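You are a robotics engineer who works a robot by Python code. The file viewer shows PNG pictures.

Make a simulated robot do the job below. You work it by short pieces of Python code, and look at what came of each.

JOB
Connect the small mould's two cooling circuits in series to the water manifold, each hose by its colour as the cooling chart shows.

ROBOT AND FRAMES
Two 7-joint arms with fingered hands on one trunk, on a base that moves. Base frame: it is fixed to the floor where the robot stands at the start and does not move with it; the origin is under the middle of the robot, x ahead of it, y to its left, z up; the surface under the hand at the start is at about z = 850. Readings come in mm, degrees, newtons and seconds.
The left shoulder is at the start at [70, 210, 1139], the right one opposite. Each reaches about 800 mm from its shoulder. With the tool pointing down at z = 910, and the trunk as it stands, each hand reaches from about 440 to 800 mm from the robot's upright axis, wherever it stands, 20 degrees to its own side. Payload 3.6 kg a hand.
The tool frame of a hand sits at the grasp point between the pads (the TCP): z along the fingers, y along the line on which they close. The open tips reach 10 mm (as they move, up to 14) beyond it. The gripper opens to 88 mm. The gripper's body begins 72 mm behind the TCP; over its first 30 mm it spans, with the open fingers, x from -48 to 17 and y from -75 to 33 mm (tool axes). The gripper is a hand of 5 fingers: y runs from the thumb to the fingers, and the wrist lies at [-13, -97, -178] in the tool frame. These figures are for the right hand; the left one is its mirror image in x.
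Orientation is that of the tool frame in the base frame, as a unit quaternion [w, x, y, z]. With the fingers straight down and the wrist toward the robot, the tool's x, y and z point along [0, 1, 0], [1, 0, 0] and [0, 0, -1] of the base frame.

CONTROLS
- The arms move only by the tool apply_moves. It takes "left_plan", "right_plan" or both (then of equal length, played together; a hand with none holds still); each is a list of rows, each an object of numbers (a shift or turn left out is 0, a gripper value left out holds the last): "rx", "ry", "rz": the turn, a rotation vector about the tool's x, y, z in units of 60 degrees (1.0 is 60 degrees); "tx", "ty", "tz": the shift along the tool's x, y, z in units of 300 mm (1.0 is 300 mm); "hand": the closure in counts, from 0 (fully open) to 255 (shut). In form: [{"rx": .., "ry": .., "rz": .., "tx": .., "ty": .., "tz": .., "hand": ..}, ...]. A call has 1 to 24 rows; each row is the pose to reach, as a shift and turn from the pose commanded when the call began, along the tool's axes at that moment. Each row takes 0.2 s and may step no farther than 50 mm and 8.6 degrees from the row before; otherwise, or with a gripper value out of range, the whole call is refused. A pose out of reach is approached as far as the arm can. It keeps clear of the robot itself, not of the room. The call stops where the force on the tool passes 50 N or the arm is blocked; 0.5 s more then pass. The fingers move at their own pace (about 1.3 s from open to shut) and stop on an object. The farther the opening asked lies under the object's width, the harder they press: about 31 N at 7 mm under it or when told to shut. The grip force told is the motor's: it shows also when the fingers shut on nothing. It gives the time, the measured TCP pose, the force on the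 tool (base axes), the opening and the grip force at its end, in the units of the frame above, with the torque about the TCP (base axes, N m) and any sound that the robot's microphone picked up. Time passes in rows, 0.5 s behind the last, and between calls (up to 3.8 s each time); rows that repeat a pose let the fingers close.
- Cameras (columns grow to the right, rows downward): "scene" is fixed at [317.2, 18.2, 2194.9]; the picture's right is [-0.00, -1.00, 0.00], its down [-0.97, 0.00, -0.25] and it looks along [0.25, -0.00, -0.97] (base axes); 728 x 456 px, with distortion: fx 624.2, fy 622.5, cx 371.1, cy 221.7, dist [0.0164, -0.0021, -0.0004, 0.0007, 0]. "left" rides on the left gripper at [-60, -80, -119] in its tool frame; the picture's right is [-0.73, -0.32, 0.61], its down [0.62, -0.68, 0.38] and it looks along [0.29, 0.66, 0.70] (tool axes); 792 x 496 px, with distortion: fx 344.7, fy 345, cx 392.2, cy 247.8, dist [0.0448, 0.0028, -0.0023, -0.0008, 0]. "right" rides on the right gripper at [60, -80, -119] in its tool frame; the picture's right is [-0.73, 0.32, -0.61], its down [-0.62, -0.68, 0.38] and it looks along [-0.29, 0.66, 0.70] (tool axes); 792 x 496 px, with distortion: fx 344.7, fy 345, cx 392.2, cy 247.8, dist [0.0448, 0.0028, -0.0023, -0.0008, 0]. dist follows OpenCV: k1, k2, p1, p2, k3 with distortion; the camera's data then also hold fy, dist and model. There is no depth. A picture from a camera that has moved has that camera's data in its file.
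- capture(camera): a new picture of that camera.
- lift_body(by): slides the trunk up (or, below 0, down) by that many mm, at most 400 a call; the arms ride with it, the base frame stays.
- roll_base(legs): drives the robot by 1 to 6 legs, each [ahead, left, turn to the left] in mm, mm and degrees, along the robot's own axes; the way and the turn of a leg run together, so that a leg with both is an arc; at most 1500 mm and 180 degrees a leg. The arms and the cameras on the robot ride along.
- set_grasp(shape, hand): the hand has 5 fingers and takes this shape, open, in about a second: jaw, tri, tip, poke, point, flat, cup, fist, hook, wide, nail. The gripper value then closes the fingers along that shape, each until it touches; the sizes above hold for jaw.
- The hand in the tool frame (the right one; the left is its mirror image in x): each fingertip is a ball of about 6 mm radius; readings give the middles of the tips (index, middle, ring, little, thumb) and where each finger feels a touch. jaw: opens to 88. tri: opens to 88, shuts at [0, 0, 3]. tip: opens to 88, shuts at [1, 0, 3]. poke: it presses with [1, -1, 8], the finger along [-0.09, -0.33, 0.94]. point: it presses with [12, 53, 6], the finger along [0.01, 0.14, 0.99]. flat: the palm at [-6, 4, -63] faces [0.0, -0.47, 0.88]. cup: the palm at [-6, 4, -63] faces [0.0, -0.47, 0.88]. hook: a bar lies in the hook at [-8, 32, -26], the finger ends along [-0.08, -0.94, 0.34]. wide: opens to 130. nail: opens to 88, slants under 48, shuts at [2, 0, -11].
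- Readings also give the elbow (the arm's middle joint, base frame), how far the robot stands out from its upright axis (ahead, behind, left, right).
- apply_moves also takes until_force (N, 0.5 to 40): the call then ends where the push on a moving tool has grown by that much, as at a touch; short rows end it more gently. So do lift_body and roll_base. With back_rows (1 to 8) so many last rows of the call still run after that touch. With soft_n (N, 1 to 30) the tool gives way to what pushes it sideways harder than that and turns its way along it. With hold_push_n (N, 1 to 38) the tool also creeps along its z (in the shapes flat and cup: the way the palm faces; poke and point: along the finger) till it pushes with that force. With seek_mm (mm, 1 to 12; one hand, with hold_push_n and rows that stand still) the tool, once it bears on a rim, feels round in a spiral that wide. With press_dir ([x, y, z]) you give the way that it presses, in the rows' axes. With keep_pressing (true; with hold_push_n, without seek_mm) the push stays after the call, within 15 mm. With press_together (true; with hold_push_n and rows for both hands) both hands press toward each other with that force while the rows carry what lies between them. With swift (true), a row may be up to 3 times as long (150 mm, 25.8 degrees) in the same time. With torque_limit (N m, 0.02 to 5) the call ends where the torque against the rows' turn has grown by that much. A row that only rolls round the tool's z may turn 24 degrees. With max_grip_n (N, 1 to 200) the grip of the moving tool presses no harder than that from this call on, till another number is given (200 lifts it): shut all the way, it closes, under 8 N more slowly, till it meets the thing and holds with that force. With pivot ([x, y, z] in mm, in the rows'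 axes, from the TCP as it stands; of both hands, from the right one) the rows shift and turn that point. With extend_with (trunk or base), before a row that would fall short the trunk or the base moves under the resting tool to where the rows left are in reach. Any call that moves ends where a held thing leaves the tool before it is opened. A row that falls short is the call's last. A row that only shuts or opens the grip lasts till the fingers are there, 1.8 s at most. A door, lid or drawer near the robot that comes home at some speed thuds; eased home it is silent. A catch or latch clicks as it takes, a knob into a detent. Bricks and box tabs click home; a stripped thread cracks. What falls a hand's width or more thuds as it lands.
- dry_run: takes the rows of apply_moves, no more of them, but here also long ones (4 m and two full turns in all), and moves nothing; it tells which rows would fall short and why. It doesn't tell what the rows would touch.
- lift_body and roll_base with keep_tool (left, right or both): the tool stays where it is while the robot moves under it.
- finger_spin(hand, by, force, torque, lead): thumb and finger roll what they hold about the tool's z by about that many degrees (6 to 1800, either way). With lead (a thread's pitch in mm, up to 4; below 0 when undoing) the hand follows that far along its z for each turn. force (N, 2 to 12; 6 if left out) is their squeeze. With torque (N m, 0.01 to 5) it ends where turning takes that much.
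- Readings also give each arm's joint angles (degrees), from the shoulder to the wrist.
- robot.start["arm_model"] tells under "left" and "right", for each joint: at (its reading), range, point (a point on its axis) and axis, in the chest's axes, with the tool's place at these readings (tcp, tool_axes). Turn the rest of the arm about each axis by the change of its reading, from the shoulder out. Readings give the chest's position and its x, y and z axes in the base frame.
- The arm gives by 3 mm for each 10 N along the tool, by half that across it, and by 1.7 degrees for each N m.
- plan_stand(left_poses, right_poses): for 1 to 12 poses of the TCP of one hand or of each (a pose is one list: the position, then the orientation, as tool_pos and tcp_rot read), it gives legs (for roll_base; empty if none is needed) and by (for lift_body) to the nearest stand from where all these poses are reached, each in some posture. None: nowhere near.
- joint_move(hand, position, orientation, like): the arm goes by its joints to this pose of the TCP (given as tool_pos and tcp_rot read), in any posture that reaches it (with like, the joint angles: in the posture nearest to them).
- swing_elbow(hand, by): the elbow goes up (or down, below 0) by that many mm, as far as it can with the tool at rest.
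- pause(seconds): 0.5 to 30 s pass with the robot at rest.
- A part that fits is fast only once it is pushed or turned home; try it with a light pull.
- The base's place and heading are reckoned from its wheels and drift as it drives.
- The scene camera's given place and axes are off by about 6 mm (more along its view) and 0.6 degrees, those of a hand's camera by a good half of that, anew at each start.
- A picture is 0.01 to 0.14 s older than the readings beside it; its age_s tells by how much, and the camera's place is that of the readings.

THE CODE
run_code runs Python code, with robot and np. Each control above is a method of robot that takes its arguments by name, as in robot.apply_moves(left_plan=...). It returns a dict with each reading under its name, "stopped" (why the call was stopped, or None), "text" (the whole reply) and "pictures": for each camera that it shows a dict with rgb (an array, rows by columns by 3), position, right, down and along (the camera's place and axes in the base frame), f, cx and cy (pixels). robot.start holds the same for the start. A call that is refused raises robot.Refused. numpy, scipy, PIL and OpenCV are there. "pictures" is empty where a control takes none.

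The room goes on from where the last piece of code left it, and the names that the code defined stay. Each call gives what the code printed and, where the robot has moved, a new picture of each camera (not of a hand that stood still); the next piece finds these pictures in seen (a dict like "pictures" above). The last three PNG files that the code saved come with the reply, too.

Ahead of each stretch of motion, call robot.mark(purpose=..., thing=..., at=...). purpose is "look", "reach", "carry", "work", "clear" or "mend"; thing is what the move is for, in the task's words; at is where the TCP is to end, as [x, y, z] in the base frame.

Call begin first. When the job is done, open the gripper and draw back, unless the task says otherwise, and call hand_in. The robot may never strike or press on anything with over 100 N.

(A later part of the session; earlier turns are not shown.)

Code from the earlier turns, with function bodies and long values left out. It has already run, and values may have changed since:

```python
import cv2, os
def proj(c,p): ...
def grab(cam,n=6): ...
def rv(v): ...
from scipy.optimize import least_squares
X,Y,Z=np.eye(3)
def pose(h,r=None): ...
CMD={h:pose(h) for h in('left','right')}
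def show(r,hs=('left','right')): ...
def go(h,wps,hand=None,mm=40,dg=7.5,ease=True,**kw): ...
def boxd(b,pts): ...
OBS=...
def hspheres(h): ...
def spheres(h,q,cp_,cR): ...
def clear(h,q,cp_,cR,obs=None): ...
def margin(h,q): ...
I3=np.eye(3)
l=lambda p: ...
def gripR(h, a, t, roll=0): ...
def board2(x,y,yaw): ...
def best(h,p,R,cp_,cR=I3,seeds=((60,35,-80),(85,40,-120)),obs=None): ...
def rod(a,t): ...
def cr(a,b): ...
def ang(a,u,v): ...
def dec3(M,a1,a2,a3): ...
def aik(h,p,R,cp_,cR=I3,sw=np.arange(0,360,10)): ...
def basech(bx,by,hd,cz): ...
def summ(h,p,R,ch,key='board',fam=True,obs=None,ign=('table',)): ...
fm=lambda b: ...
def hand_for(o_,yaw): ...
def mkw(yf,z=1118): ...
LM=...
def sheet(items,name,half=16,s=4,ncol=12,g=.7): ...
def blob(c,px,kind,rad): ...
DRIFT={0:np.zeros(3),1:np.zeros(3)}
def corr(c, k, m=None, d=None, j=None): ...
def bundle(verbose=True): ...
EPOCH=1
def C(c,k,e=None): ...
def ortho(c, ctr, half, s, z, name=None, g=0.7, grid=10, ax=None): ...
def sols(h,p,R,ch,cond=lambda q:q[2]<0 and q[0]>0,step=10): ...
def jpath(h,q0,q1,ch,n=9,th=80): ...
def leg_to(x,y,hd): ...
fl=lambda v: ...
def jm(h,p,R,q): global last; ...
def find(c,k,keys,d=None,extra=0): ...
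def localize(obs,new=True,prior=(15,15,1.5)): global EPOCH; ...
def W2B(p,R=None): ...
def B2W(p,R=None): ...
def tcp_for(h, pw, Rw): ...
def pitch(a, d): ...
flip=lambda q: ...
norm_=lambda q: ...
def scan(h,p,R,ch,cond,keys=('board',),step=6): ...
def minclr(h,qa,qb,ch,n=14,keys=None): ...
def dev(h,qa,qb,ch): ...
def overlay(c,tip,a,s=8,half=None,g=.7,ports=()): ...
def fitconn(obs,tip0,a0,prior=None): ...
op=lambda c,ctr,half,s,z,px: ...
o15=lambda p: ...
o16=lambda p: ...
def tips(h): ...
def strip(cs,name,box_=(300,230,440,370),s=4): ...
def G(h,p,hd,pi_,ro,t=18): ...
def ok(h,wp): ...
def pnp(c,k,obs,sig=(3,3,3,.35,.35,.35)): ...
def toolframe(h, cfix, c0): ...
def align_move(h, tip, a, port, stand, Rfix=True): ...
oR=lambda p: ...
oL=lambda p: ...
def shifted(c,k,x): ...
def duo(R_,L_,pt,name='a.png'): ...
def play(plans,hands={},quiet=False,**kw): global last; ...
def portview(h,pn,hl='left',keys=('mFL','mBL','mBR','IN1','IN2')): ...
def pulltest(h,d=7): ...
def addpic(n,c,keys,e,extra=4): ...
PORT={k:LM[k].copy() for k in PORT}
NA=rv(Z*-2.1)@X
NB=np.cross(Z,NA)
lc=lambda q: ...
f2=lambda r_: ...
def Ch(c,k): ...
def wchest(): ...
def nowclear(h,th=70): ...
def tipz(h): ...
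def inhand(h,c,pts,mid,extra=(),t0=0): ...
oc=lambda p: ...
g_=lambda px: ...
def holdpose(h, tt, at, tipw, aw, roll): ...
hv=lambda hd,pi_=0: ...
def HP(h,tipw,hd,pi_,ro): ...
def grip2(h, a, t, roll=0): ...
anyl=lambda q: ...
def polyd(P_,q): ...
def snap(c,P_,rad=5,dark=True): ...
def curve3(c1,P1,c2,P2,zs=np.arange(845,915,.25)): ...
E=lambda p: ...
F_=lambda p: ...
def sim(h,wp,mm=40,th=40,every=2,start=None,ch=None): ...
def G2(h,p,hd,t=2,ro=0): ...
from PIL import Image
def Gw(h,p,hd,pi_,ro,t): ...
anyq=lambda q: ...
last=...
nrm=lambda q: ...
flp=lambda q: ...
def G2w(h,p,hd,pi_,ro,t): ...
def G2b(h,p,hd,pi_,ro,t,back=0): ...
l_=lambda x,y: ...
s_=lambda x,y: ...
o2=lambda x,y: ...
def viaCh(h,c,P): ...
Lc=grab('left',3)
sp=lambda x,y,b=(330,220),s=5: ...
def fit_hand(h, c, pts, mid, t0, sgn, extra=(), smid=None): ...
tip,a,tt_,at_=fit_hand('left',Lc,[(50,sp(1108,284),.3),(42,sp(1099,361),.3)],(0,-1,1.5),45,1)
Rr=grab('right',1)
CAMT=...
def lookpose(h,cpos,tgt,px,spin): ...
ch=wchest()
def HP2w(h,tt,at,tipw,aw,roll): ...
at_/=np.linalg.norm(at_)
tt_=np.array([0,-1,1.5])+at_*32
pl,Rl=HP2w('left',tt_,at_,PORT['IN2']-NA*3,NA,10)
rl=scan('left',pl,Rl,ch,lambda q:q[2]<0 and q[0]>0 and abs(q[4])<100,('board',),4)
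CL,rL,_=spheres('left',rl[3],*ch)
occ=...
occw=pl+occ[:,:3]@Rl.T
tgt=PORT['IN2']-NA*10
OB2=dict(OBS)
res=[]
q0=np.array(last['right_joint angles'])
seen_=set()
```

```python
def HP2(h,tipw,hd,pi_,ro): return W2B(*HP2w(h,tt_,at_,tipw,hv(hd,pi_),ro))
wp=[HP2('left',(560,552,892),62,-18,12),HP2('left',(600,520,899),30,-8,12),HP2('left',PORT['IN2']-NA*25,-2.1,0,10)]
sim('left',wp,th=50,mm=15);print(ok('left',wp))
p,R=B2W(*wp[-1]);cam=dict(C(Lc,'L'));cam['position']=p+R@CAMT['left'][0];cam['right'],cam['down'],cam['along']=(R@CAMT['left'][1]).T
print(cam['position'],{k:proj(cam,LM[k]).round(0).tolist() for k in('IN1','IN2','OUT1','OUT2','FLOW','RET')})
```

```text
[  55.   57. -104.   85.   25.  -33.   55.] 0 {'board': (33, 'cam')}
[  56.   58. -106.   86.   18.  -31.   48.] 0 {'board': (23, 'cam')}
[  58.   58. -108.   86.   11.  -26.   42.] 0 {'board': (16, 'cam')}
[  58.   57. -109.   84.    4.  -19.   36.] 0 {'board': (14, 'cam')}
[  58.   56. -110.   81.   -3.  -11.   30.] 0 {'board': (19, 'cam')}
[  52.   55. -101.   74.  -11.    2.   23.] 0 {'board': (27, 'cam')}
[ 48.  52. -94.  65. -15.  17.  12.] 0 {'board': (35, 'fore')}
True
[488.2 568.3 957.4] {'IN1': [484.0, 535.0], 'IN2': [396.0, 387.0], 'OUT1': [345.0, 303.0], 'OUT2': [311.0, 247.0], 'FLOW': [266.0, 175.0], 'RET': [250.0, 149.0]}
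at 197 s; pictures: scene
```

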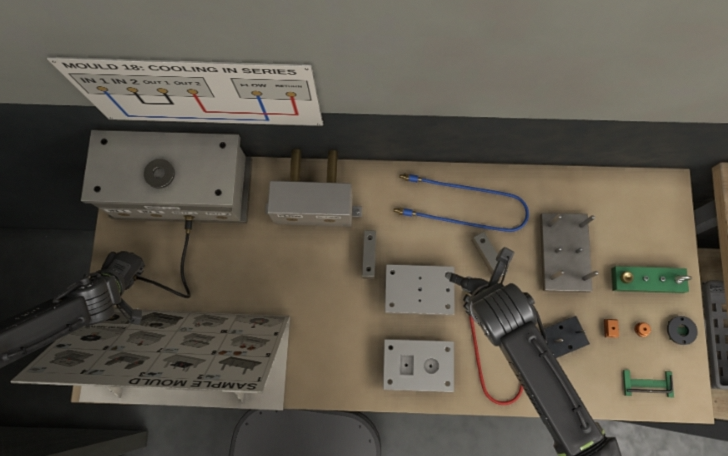

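```python
wp=[HP2('left',(568,550,894),66,-18,18),HP2('left',(610,520,899),32,-8,22),HP2('left',PORT['IN2']-NA*25,-2.1,0,20)]
sim('left',wp,th=50,mm=15)
if ok('left',wp):
    robot.mark(purpose='carry',thing='black hose, second coupling to IN 2',at=fl(wp[-1][0]))
    go('left',wp,mm=15,dg=6,quiet=True);show(last,['left']);tips('left');nowclear('left')
```

```text
[  56.   57. -105.   84.   27.  -33.   53.] 0 {'board': (36, 'cam')}
[  61.   55. -110.   84.   28.  -33.   40.] 0 {'board': (40, 'cam')}
[  64.   53. -114.   83.   27.  -29.   29.] 0 {'board': (39, 'cam')}
[  67.   51. -119.   81.   25.  -23.   20.] 0 {'board': (38, 'cam')}
[  70.   49. -124.   79.   23.  -17.   12.] 0 {'mould': (49, 'hand'), 'board': (41, 'cam')}
[  67.   50. -122.   76.   14.   -7.    7.] 0 {'board': (43, 'cam')}
[  64.   50. -119.   71.    7.    5.   -1.] 0 {}
t 201.4 stopped: None base [5.3, 230.4, -7.9] chest [13.4, 226.9, 1401.8]
  left [592.1, 474.4, 900.2] F [-0.3, -0.5, -0.2] T [0.03, -0.01, 0.01] w 8.6 g 8.9 q [63.7, 49.9, -118.4, 70.4, 6.2, 7.2, -3.9] el [325.3, 619.5, 1294.5]
  | left_touch: [[-6.7, 4.9, 0.0], [7.0, 8.1, 3.5], -, -, [-0.1, -8.1, 2.3]]
  | left joints allow a turn about the tool's z of: [20.0, -150.0]
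  tips [-8.4, 8.1, 2.8] [6.6, 9.6, 4.0] [-0.9, -12.5, 2.0] touch [[-6.7, 4.9, 0.0], [7.0, 8.1, 3.5], None, None, [-0.1, -8.1, 2.3]] w 8.6 g 8.9
  clearance {'mould': (60, 'hand'), 'table': (55, 'hand'), 'board': (55, 'cam')}
at 201 s; pictures: scene, left
```

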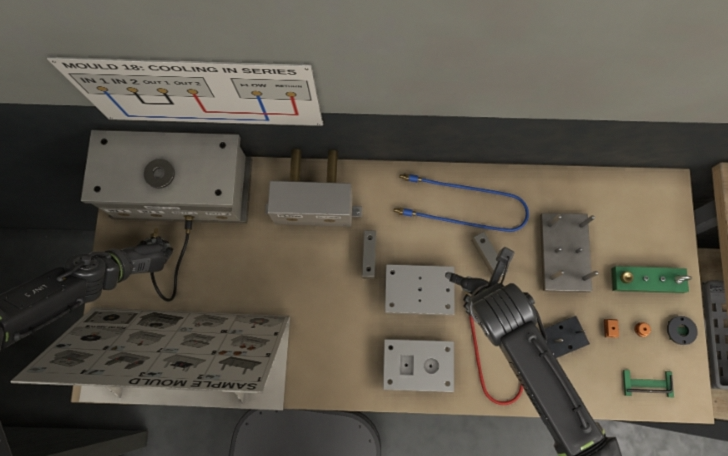

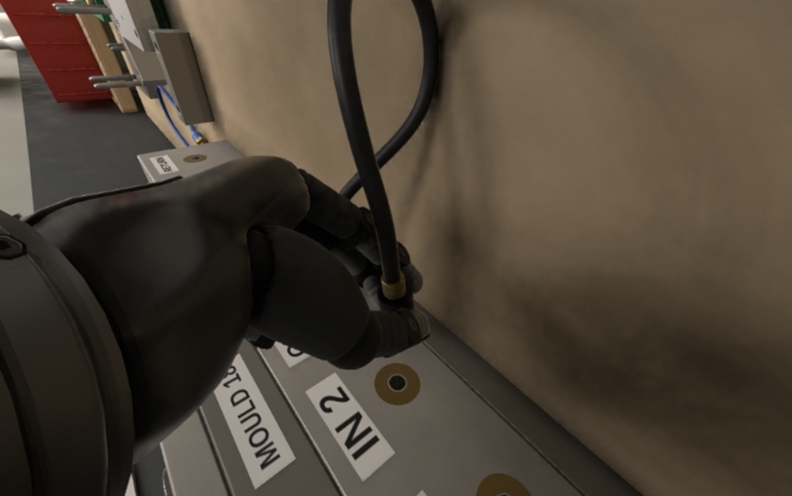

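```python
S=grab('scene',12);L=grab('left',8)
bS=(135,205,185,255);bL=(360,255,440,335)
def two(items,name='a.png',H=700):
    out=[]
    for c,b,g in items:
        s=H/(b[3]-b[1]);M=np.array([[s,0,-s*b[0]],[0,s,-s*b[1]]],float)
        im=cv2.warpAffine(c['rgb'],M,(int((b[2]-b[0])*s),H),flags=cv2.INTER_CUBIC);out.append((255*(im/255.)**g).astype(np.uint8))
    Image.fromarray(np.hstack(out)).save(name)
    return [(lambda x,y,b=b,o=sum(o_.shape[1] for o_ in out[:i]):np.array([b[0]+(x-o)/(H/(b[3]-b[1])),b[1]+y/(H/(b[3]-b[1]))])) for i,(c,b,g) in enumerate(items)]
s_,l_=two([(S,bS,.6),(L,bL,.45)])
```

```text
at 201 s; pictures: a.png
```

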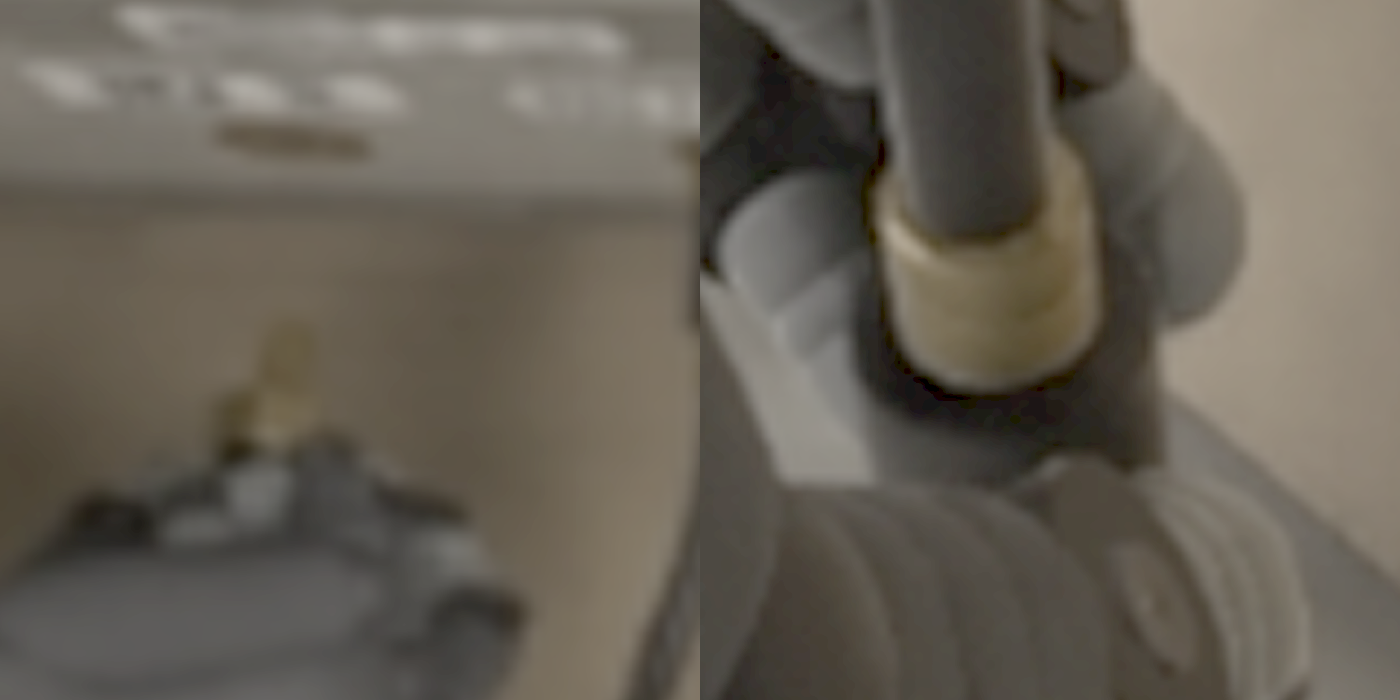

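```python
oL=find(L,'L',('IN2','RET'),extra=4);print([(o[0],o[3].round(1)) for o in oL]);cL=pnp(L,'L',oL)
cS=C(S,'S');dS=s_(293,143)-proj(cS,PORT['IN2']);print('scene offset px',dS)
pw,Rw=B2W(*pose('left'));HT={'left':toolframe('left',cL,Ch(L,'L'))};m=HT['left'][0]+HT['left'][1]@np.array([0,-1,1.5])
def pri(t_,a_):
    d=(m-t_)-a_*((m-t_)@a_);return d/1.5
obs=[(cS,0,s_(292,318)-dS,.5),(cS,7,s_(287,355)-dS,.35),(cS,18,s_(270,420)-dS,.5),(cL,50,l_(982,190),.35),(cL,42,l_(996,308),.35)]
tip,a=fitconn(obs,PORT['IN2']-NA*25,NA,pri);d=tip-PORT['IN2'];print('along',d@NA,'left',d@NB,'up',d[2])
cS2=dict(cS);cS2['cx']=cS['cx']+dS[0];cS2['cy']=cS['cy']+dS[1]
Image.fromarray(np.hstack([overlay(cS2,tip,a,ports=[PORT['IN2']],g=.6),overlay(cL,tip,a,ports=[PORT['IN2']],g=.45,half=70)])).save('a.png')
```

```text
[('IN2', array([397. , 383.6])), ('RET', array([202.3, 157.4]))]
L shift [-3.71, 1.01, -3.08, -1.26, 0.15, -0.04] {'IN2': 0.0, 'RET': 0.0}
scene offset px [-0.   0.1]
tip [631.  474.  895.9] heading -0.1 pitch -7.1 res [-0.1 -0.7 -0.3  0.2  0.9  0.6 -0.   0.   0.1 -0.  -0.1 -0.  -0.4]
along -26.106089143468328 left -1.8191107478790849 up -2.645416908544007
at 201 s; pictures: a.png
```

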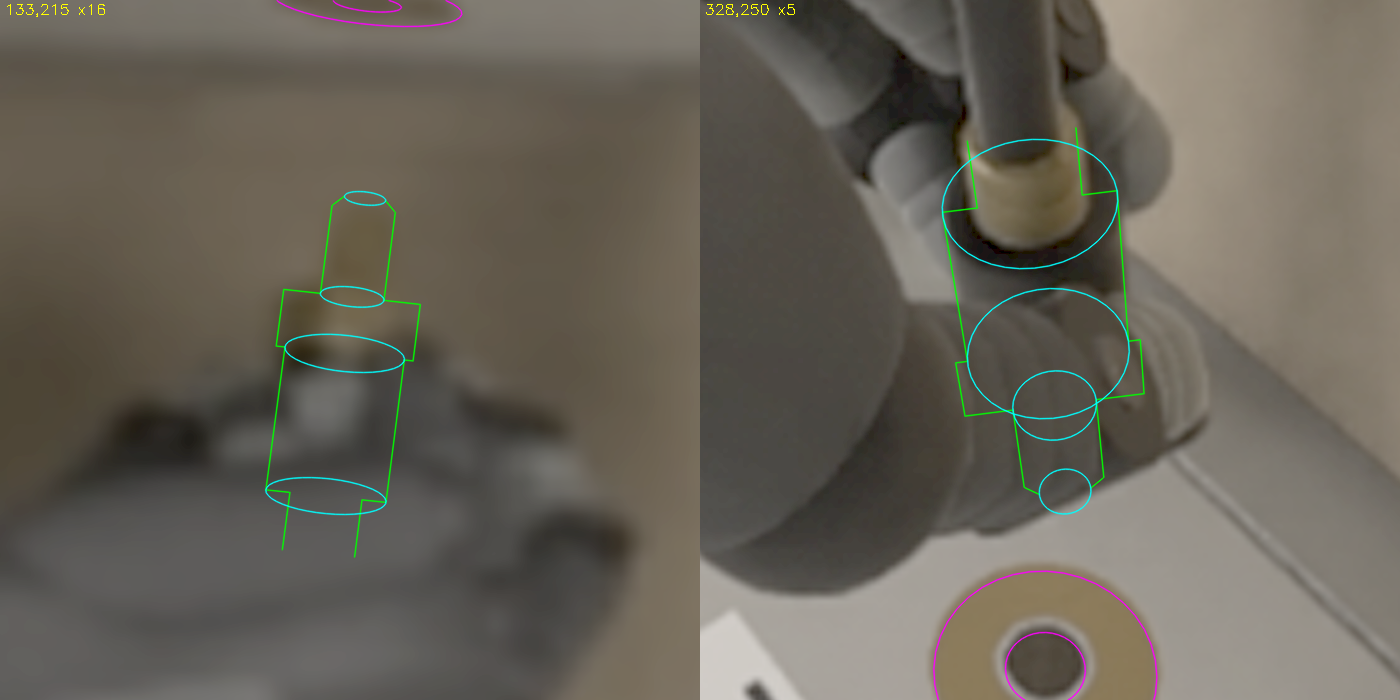

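```python
f1,f2_,f3=two([(L,(367,353,427,413),.7),(L,(175,138,215,178),.7),(L,(468,446,538,496),.7)],H=480)
c0=C(L,'L');print({k:proj(c0,LM[k]).round(1).tolist() for k in('IN1','IN2','RET')})
```

```text
{'IN1': [510.3, 501.0], 'IN2': [398.7, 376.5], 'RET': [194.8, 154.9]}
at 201 s; pictures: a.png
```

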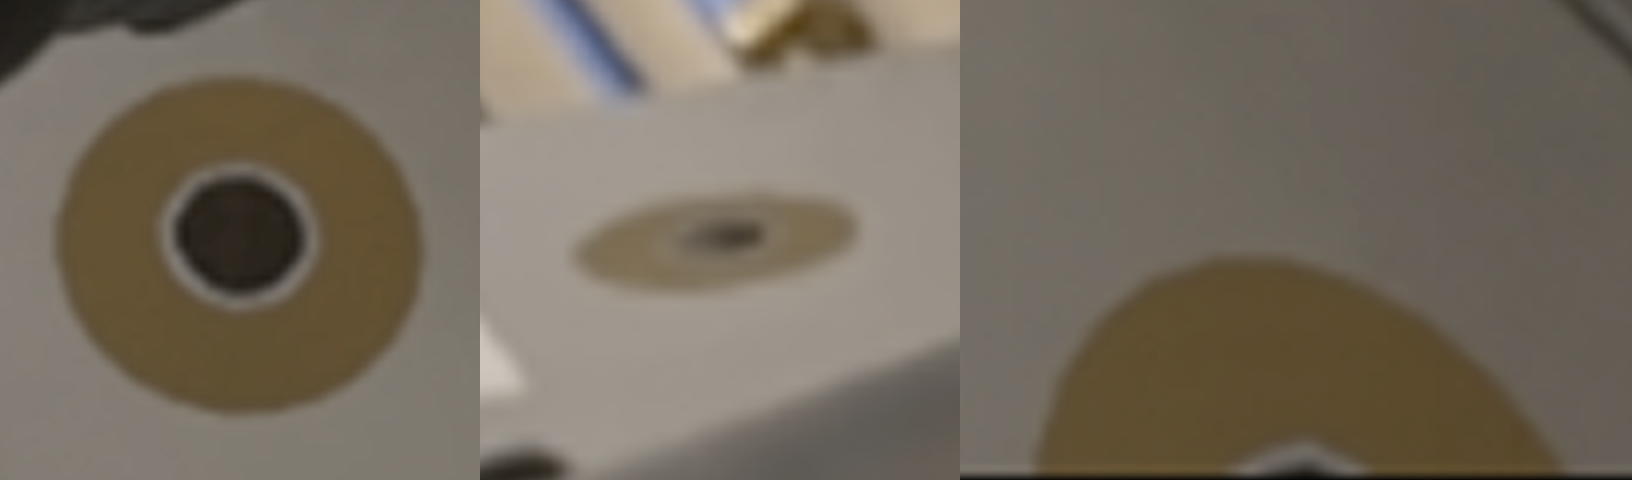

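```python
def pnp2(c,k,pts,rings,sig=(3,3,3,.35,.35,.35),rr=12.1):
    th=np.linspace(0,2*np.pi,720);ring=rr*(np.cos(th)[:,None]*Z+np.sin(th)[:,None]*NB)
    def f(x):
        cc=shifted(c,k,x);r=[(proj(cc,LM[n] if isinstance(n,str) else n)-px)/.3 for n,px in pts]
        for n,pxs in rings:
            P=proj(cc,LM[n]+ring);c0_=proj(cc,LM[n])
            for px in pxs:
                an=np.arctan2(*(P-c0_).T[::-1]);rad=np.linalg.norm(P-c0_,axis=1);v=px-c0_
                r.append([(np.linalg.norm(v)-np.interp(np.arctan2(v[1],v[0]),an,rad,period=2*np.pi))/.4])
        return np.r_[np.concatenate(r),x/np.array(sig)]
    s=least_squares(f,np.zeros(6),loss='soft_l1');print(k,'shift',s.x.round(2).tolist(),'res',s.fun[:-6].round(1));return shifted(c,k,s.x)
cL=pnp2(L,'L',[('IN2',f1(240,244)),('RET',f2_(716,243))],[('IN1',[f3(*p) for p in[(1038,465),(1075,350),(1160,275),(1255,256),(1400,303),(1500,385),(1565,465)]]),('IN2',[f1(*p) for p in[(57,243),(240,75),(423,245),(245,414)]])])
HT={'left':toolframe('left',cL,Ch(L,'L'))};m=HT['left'][0]+HT['left'][1]@np.array([0,-1,1.5])
obs=[(cS2,0,s_(292,318),.5),(cS2,7,s_(287,355),.35),(cS2,18,s_(270,420),.5),(cL,50,l_(982,190),.35),(cL,42,l_(996,308),.35)]
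tip,a=fitconn(obs,PORT['IN2']-NA*25,NA,pri);d=tip-PORT['IN2'];print('along',d@NA,'left',d@NB,'up',d[2])
print('in tool',HT['left'][1].T@(tip-HT['left'][0]),(HT['left'][1].T@a).round(3).tolist())
Image.fromarray(np.hstack([overlay(cS2,tip,a,ports=[PORT['IN2']],g=.6),overlay(cL,tip,a,ports=[PORT['IN2']],g=.45,half=70)])).save('a.png')
```

```text
L shift [-4.76, -0.13, -1.05, 0.06, -0.08, 0.1] res [-0.1 -4.2 -0.1  0.3  1.   0.9  0.  -0.1 -0.   0.5  1.8  1.2  0.9  1.5  2. ]
tip [631.  474.1 896. ] heading -0.3 pitch -7.1 res [-0.2 -0.7 -0.5  0.2  0.8  0.6  0.1  0.3 -0.  -0.3 -0.   0.4 -0.2]
along -26.120866111290997 left -1.776075594252649 up -2.538082459369434
in tool [21.8 -5.2 29.2] [0.603, -0.128, 0.787]
at 201 s; pictures: a.png
```

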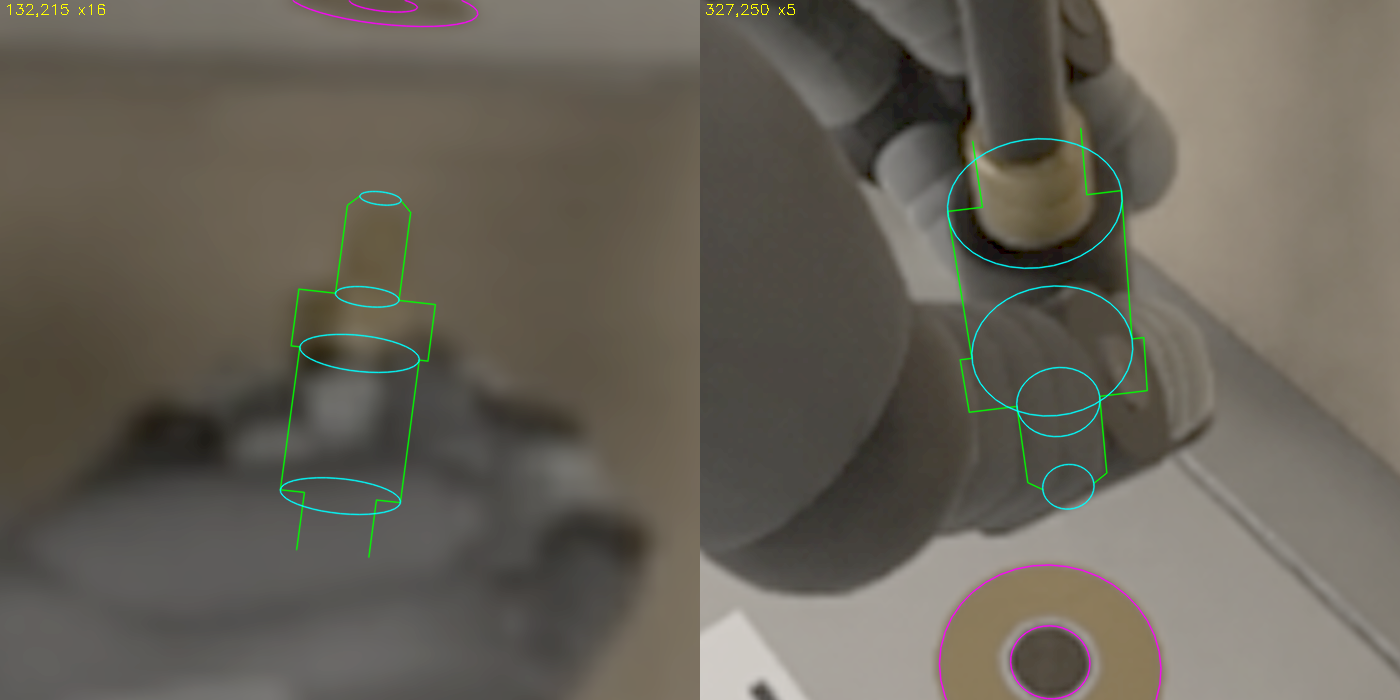

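```python
NAb=rv(Z*-DRIFT[EPOCH][2])@NA
tg=align_move('left',tip,a,PORT['IN2'],4)
sim('left',[tg,(tg[0]+NAb*22,tg[1])],th=60,mm=12,every=1)
TT=(HT['left'][1].T@(tip-HT['left'][0]),HT['left'][1].T@a)
if ok('left',[tg]):
    robot.mark(purpose='carry',thing='black hose, second coupling to IN 2',at=fl(tg[0]))
    go('left',[tg],mm=7,dg=3,quiet=True);show(last,['left']);tips('left');nowclear('left')
    S=grab('scene',12);L=grab('left',8)
    s_,l_=two([(S,(135,200,185,250),.6),(L,bL,.45)])
```

```text
[  61.   50. -115.   68.    6.    8.   -6.] 0 {'mould': (54, 'hand'), 'board': (56, 'cam')}
[  56.   49. -107.   65.    5.    9.  -11.] 0 {'mould': (45, 'hand'), 'board': (50, 'fore')}
[  54.   48. -104.   62.    5.   11.  -13.] 0 {'mould': (35, 'hand'), 'board': (45, 'fore')}
[  55.   46. -105.   58.    5.   13.  -12.] 0 {'mould': (24, 'hand'), 'board': (49, 'fore')}
[  56.   45. -106.   56.    5.   14.  -11.] 0 {'mould': (18, 'hand'), 'board': (51, 'fore')}
t 202.8 stopped: None base [5.3, 230.4, -7.9] chest [13.3, 227.1, 1401.8]
  left [615.4, 478.2, 897.7] F [0.3, 0.8, -0.6] T [-0.02, -0.01, 0.0] w 9.0 g 8.7 q [53.6, 49.4, -103.2, 64.7, 3.8, 9.0, -13.5] el [310.0, 616.9, 1265.3]
  | left_touch: [[-6.0, 4.0, 0.7], [6.2, 6.8, 3.4], -, -, [-0.4, -8.0, 2.5]]
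  | left joints allow a turn about the tool's z of: [30.0, -200.0]
  tips [-8.4, 8.1, 2.8] [6.6, 9.6, 4.0] [-1.1, -12.1, 2.2] touch [[-6.0, 4.0, 0.7], [6.2, 6.8, 3.4], None, None, [-0.4, -8.0, 2.5]] w 9.0 g 8.7
  clearance {'mould': (42, 'hand'), 'table': (51, 'hand'), 'board': (44, 'fore')}
at 203 s; pictures: scene, left, a.png
```

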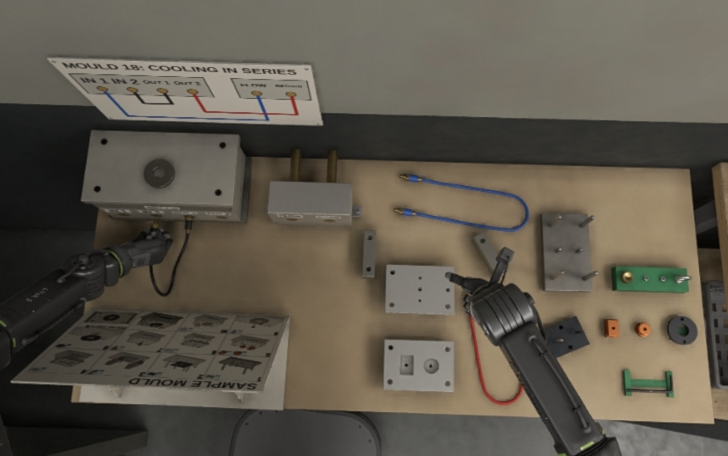

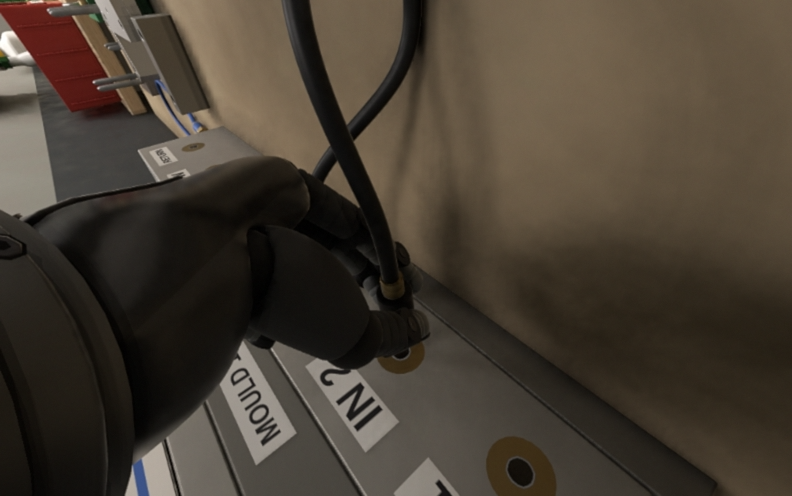

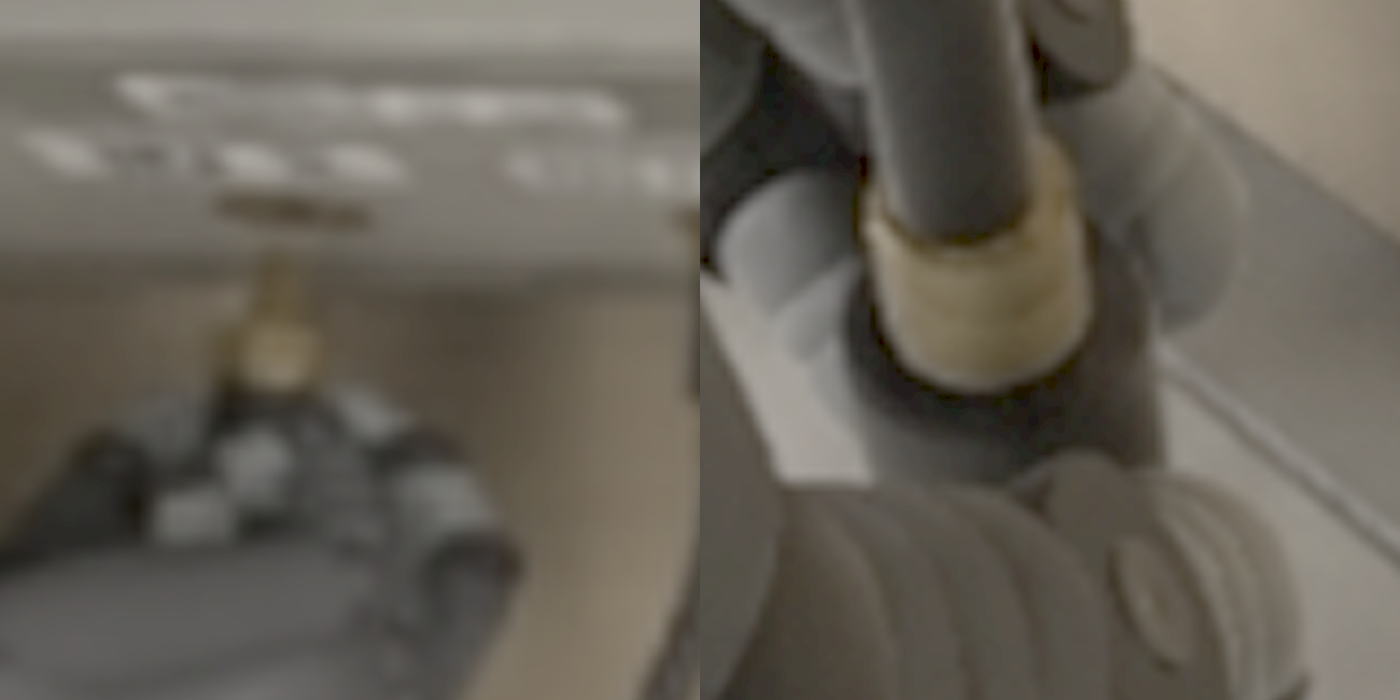

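```python
oL=find(L,'L',('IN1',),extra=8);print([(o[0],o[3].round(1)) for o in oL])
f1,f2_,f3=two([(L,(372,325,432,385),.7),(L,(174,127,214,167),.7),(L,(481,426,561,496),.7)],H=480,name='b.png')
```

```text
[]
at 203 s; pictures: b.png
```

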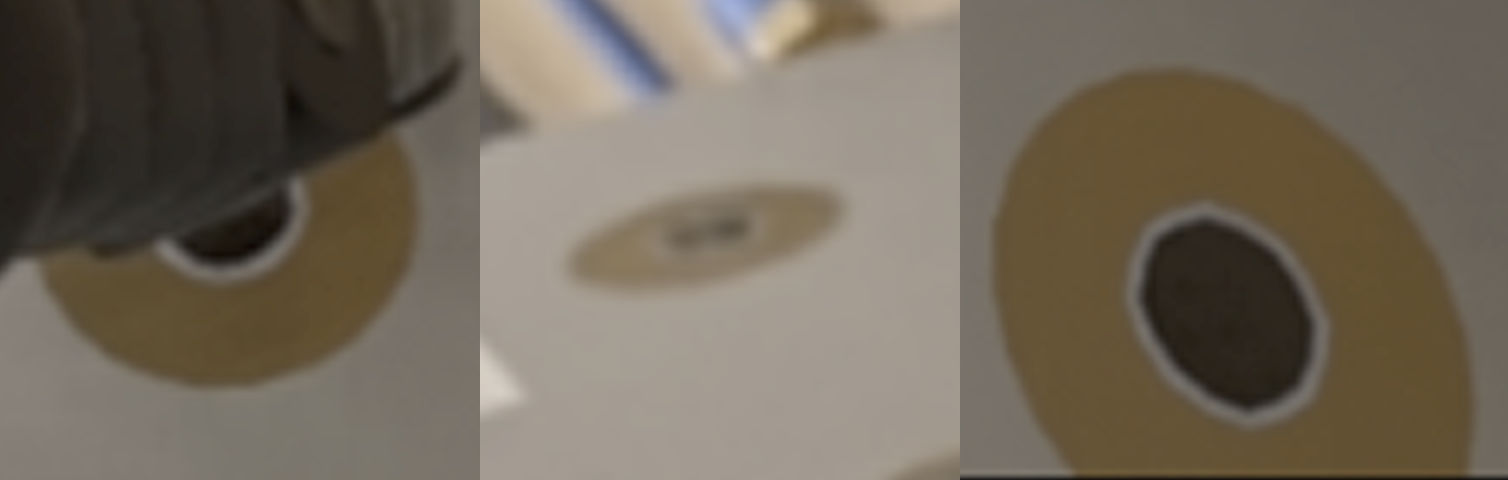

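```python
cL=pnp2(L,'L',[('IN1',f3(1228,314)),('RET',f2_(706,236))],[('IN1',[f3(*p) for p in[(993,260),(1030,135),(1170,67),(1330,135),(1440,275),(1474,410),(1075,470)]]),('IN2',[f1(*p) for p in[(42,268),(110,355),(225,387),(350,335),(418,210),(400,140)]])],sig=(5,3,3,.35,.35,.35),rr=12.25)
HT={'left':toolframe('left',cL,Ch(L,'L'))};m=HT['left'][0]+HT['left'][1]@np.array([0,-1,1.5])
cS2=dict(C(S,'S'));cS2['cx']+=dS[0];cS2['cy']+=dS[1];print(s_(293,213)-proj(cS2,PORT['IN2']))
obs=[(cS2,0,s_(283,250),.5),(cS2,7,s_(279,290),.35),(cS2,18,s_(268,352),.4),(cL,50,l_(968,185),.35),(cL,42,l_(987,308),.35)]
tip,a=fitconn(obs,PORT['IN2']-NA*4,NA,pri);d=tip-PORT['IN2'];print('along',d@NA,'left',d@NB,'up',d[2])
print('in tool',HT['left'][1].T@(tip-HT['left'][0]),(HT['left'][1].T@a).round(3).tolist())
Image.fromarray(np.hstack([overlay(cS2,tip,a,ports=[PORT['IN2']],g=.6),overlay(cL,tip,a,ports=[PORT['IN2']],g=.45,half=58)])).save('a.png')
```

```text
L shift [-2.75, 1.0, -2.66, 0.0, 0.09, 0.02] res [-0.6 -0.8  0.2 -0.1  1.   1.4  1.6 -0.9 -0.9  0.7 -0.5 -0.5  0.1  0.8 -1.   0.7  0.6]
[-0.  0.]
tip [652.6 476.6 897.6] heading -1.0 pitch -2.1 res [-0.3 -0.9 -0.6 -0.5  0.   0.8 -0.1  1.1  0.3 -1.3 -0.   1.5 -1.8]
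along -4.639191774195864 left 1.5779380658141429 up -0.9127652875687318
in tool [21.1 -4.2 25.5] [0.574, -0.131, 0.808]
at 203 s; pictures: a.png
```

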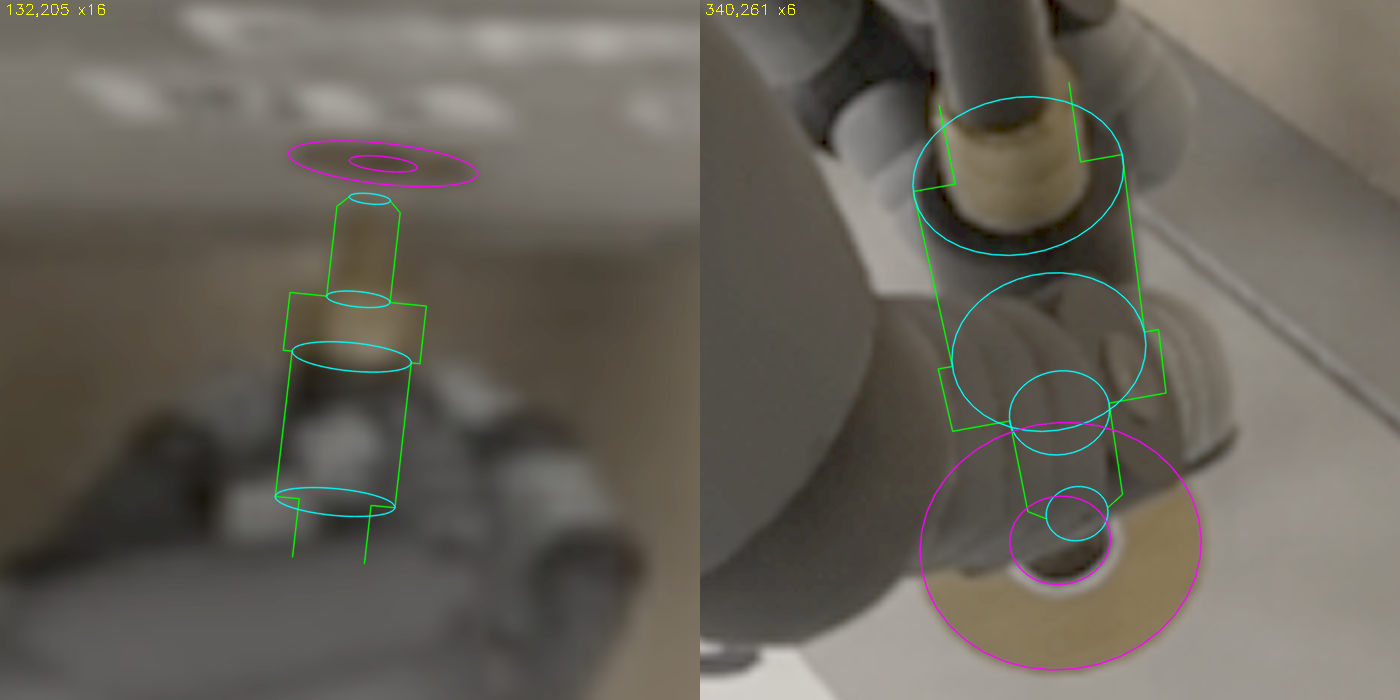

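```python
tg=align_move('left',tip-Z*.3,a,PORT['IN2'],2.5)
robot.mark(purpose='work',thing='black hose coupling into IN 2',at=fl(tg[0]+NAb*17))
play({'left':[tg,tg]},quiet=True);pA=pose('left')[0];print(pA-tg[0],last['left_contact_force'])
play({'left':[(tg[0]+NAb*1.5*k,tg[1]) for k in range(1,11)]},quiet=True,until_force=5.5);show(last,['left']);tips('left');print('advanced',(pose('left')[0]-pA)@NAb)
S=grab('scene',12);L=grab('left',8)
s_,l_=two([(S,(135,200,185,250),.6),(L,(350,255,460,385),.45)])
```

```text
[-1.5 -2.   0.8] [-0.5, -0.3, -0.3]
t 206.1 stopped: stopped in row 10 (left hand): the force on the tool changed by as much as was asked; the commanded pose now lies on the row's line, as far along as the tool got base [5.4, 230.4, -7.9] chest [13.7, 226.9, 1401.8]
  left [629.3, 475.2, 899.9] F [-0.4, -0.7, 1.1] T [0.01, -0.06, -0.03] w 8.9 g 12.1 q [51.5, 47.5, -99.5, 60.4, 3.0, 11.5, -16.0] el [308.7, 606.3, 1254.9]
  | left_touch: [[-4.6, 4.0, 1.6], [6.1, 6.9, 3.0], -, -, [-1.3, -8.2, 2.2]]
  | left joints allow a turn about the tool's z of: [30.0, -230.0]
  | stopped in row 10 (left hand): the force on the tool changed by as much as was asked; the commanded pose now lies on the row's line, as far along as the tool got
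  tips [-6.9, 6.3, 3.3] [6.7, 10.0, 3.2] [-2.0, -10.7, 2.0] touch [[-4.6, 4.0, 1.6], [6.1, 6.9, 3.0], None, None, [-1.3, -8.2, 2.2]] w 8.9 g 12.1
advanced 12.827087600113526
at 206 s; pictures: scene, left, a.png
```

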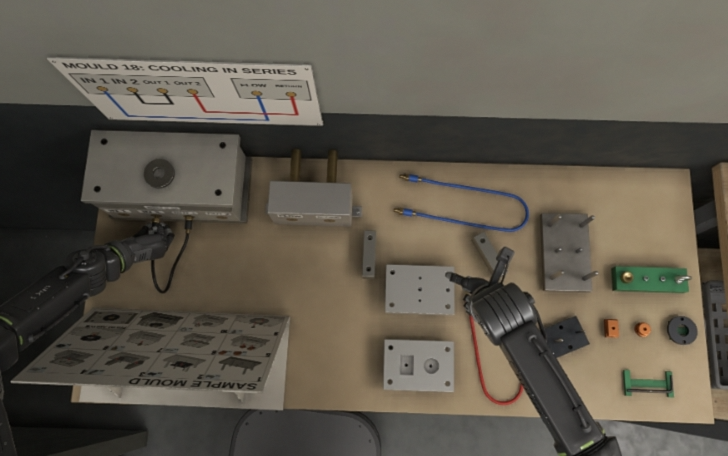

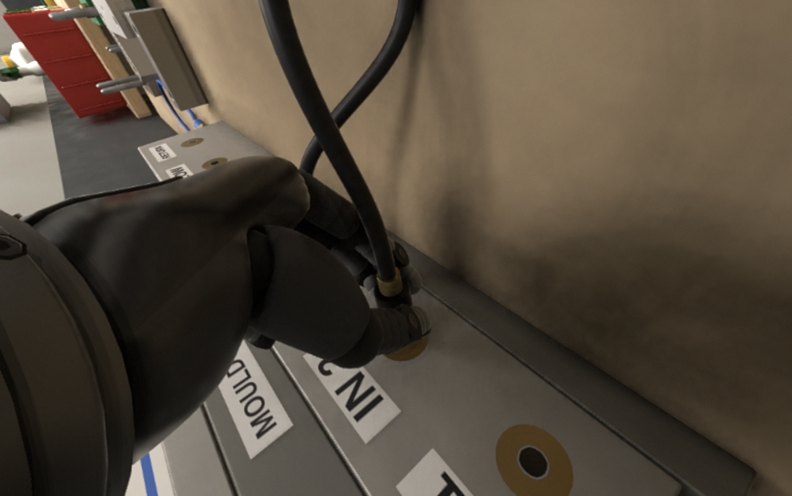

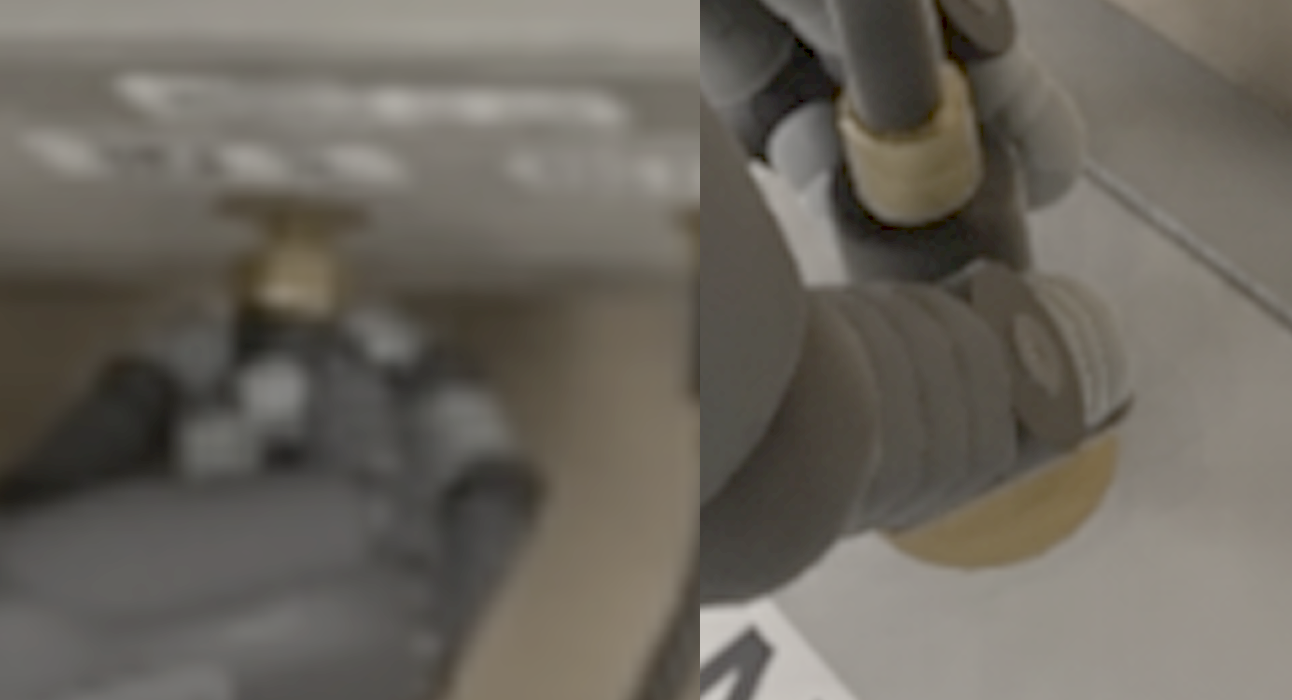

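```python
p,R=CMD['left']
play({'left':[(p,R)]*3},{'left':255},quiet=True,max_grip_n=24);tips('left');print(last['left_contact_force'])
pB=pose('left')[0]
if last['left_width']>5:
    play({'left':[(p+NAb*1.5*k,R) for k in range(1,14)]},quiet=True,until_force=26);show(last,['left']);tips('left');print('advanced',(pose('left')[0]-pB)@NAb)
S=grab('scene',12);L=grab('left',8)
s_,l_=two([(S,(135,200,205,250),.6),(L,(350,255,460,385),.45)],H=600)
```

```text
tips [-6.9, 5.1, 2.5] [10.5, 10.1, 3.3] [-0.4, -9.3, 2.1] touch [[-6.4, 6.2, -4.1], [10.3, 6.4, 3.8], None, None, [1.3, -5.9, 1.2]] w 6.8 g 16.4
[-1.8, -0.1, -0.3]
t 210.5 stopped: None base [5.2, 230.4, -7.9] chest [11.8, 228.5, 1402.5]
  left [640.6, 476.0, 894.0] F [-13.2, 0.6, -13.6] T [0.09, 0.05, -0.22] w 5.8 g 23.9 q [53.0, 43.8, -101.9, 53.5, 2.7, 15.2, -13.8] el [321.1, 589.0, 1251.9]
  | left_touch: [-, [9.5, 7.3, 6.1], -, -, -]
  | left joints allow a turn about the tool's z of: [40.0, -360.0]
  tips [-5.5, 4.7, 2.1] [6.3, 8.2, 2.7] [-8.9, 1.3, -2.5] touch [None, [9.5, 7.3, 6.1], None, None, None] w 5.8 g 23.9
advanced 14.070499556943242
at 211 s; pictures: scene, left, a.png
```

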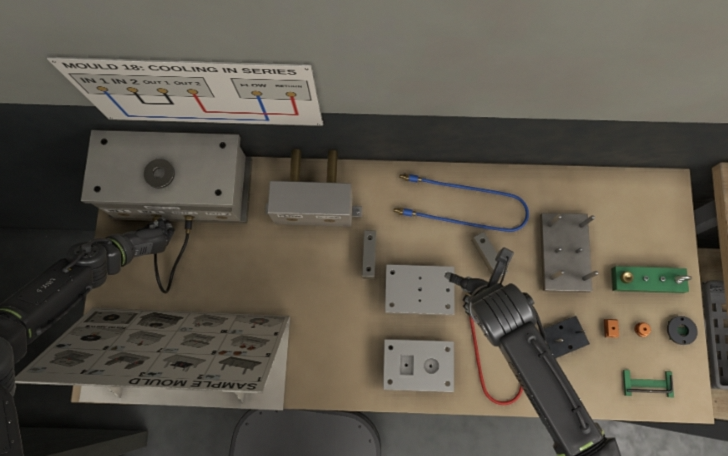

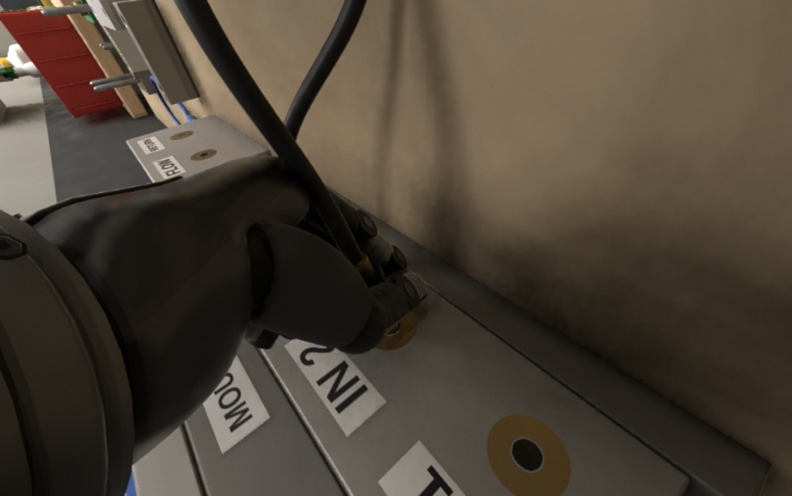

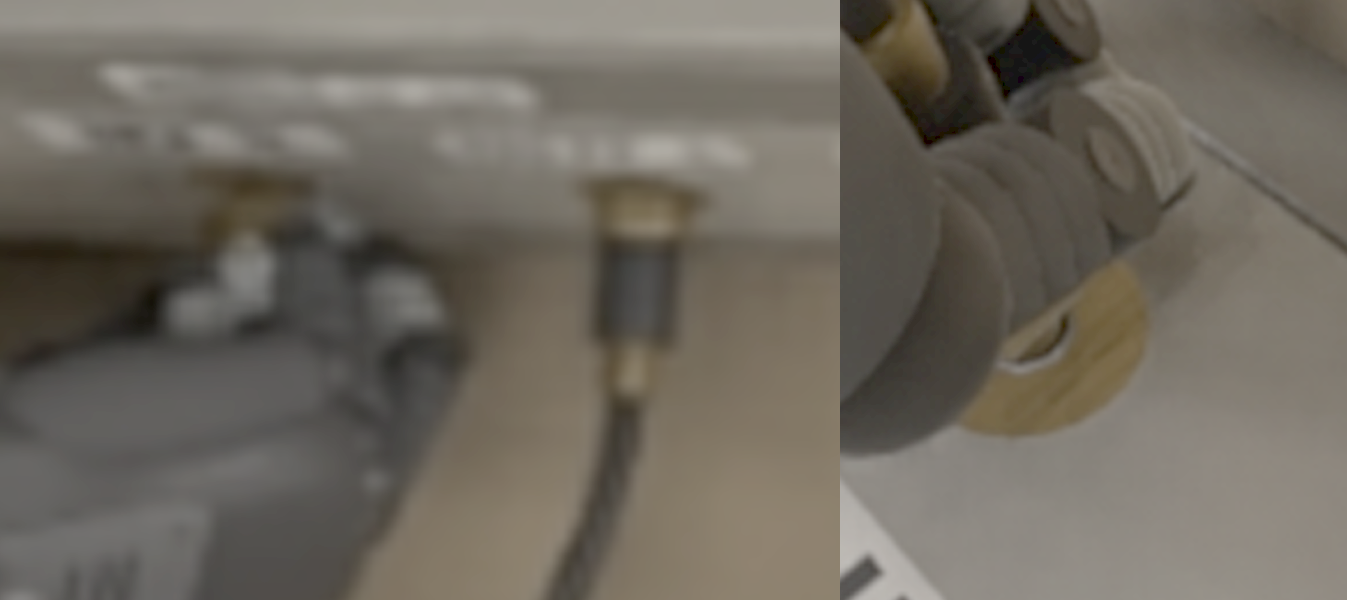

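```python
p,R=pose('left');Rc=CMD['left'][1];print(CMD['left'][0])
robot.mark(purpose='mend',thing='black hose coupling in IN 2, new grip',at=fl(p-NAb*10))
play({'left':[(p-NAb*1,Rc),(p-NAb*2,Rc),(p-NAb*2,Rc),(p-NAb*2,Rc)]},{'left':172},quiet=True,max_grip_n=12);show(last,['left']);tips('left')
S=grab('scene',12);L=grab('left',8)
s_,l_=two([(S,(135,200,205,250),.6),(L,(320,230,460,385),.45)],H=600)
```

```text
[648.8 474.5 899.9]
t 211.9 stopped: None base [5.3, 230.4, -7.9] chest [12.0, 226.7, 1402.4]
  left [637.1, 477.0, 892.0] F [0.0, 1.2, 0.0] T [0.03, 0.03, -0.01] w 27.4 g 0.0 q [51.4, 44.7, -99.7, 55.0, 2.9, 14.2, -15.4] el [313.9, 598.2, 1248.7]
  | left_mean force: [-0.22, -0.19, -0.18]
  | right_mean force: [0.07, -0.15, -0.17]
  | left joints allow a turn about the tool's z of: [40.0, -360.0]
  tips [-7.1, 18.8, 2.8] [6.6, 21.0, 2.8] [-1.5, -20.7, 2.0] touch None w 27.4 g 0.0
at 212 s; pictures: scene, left, a.png
```

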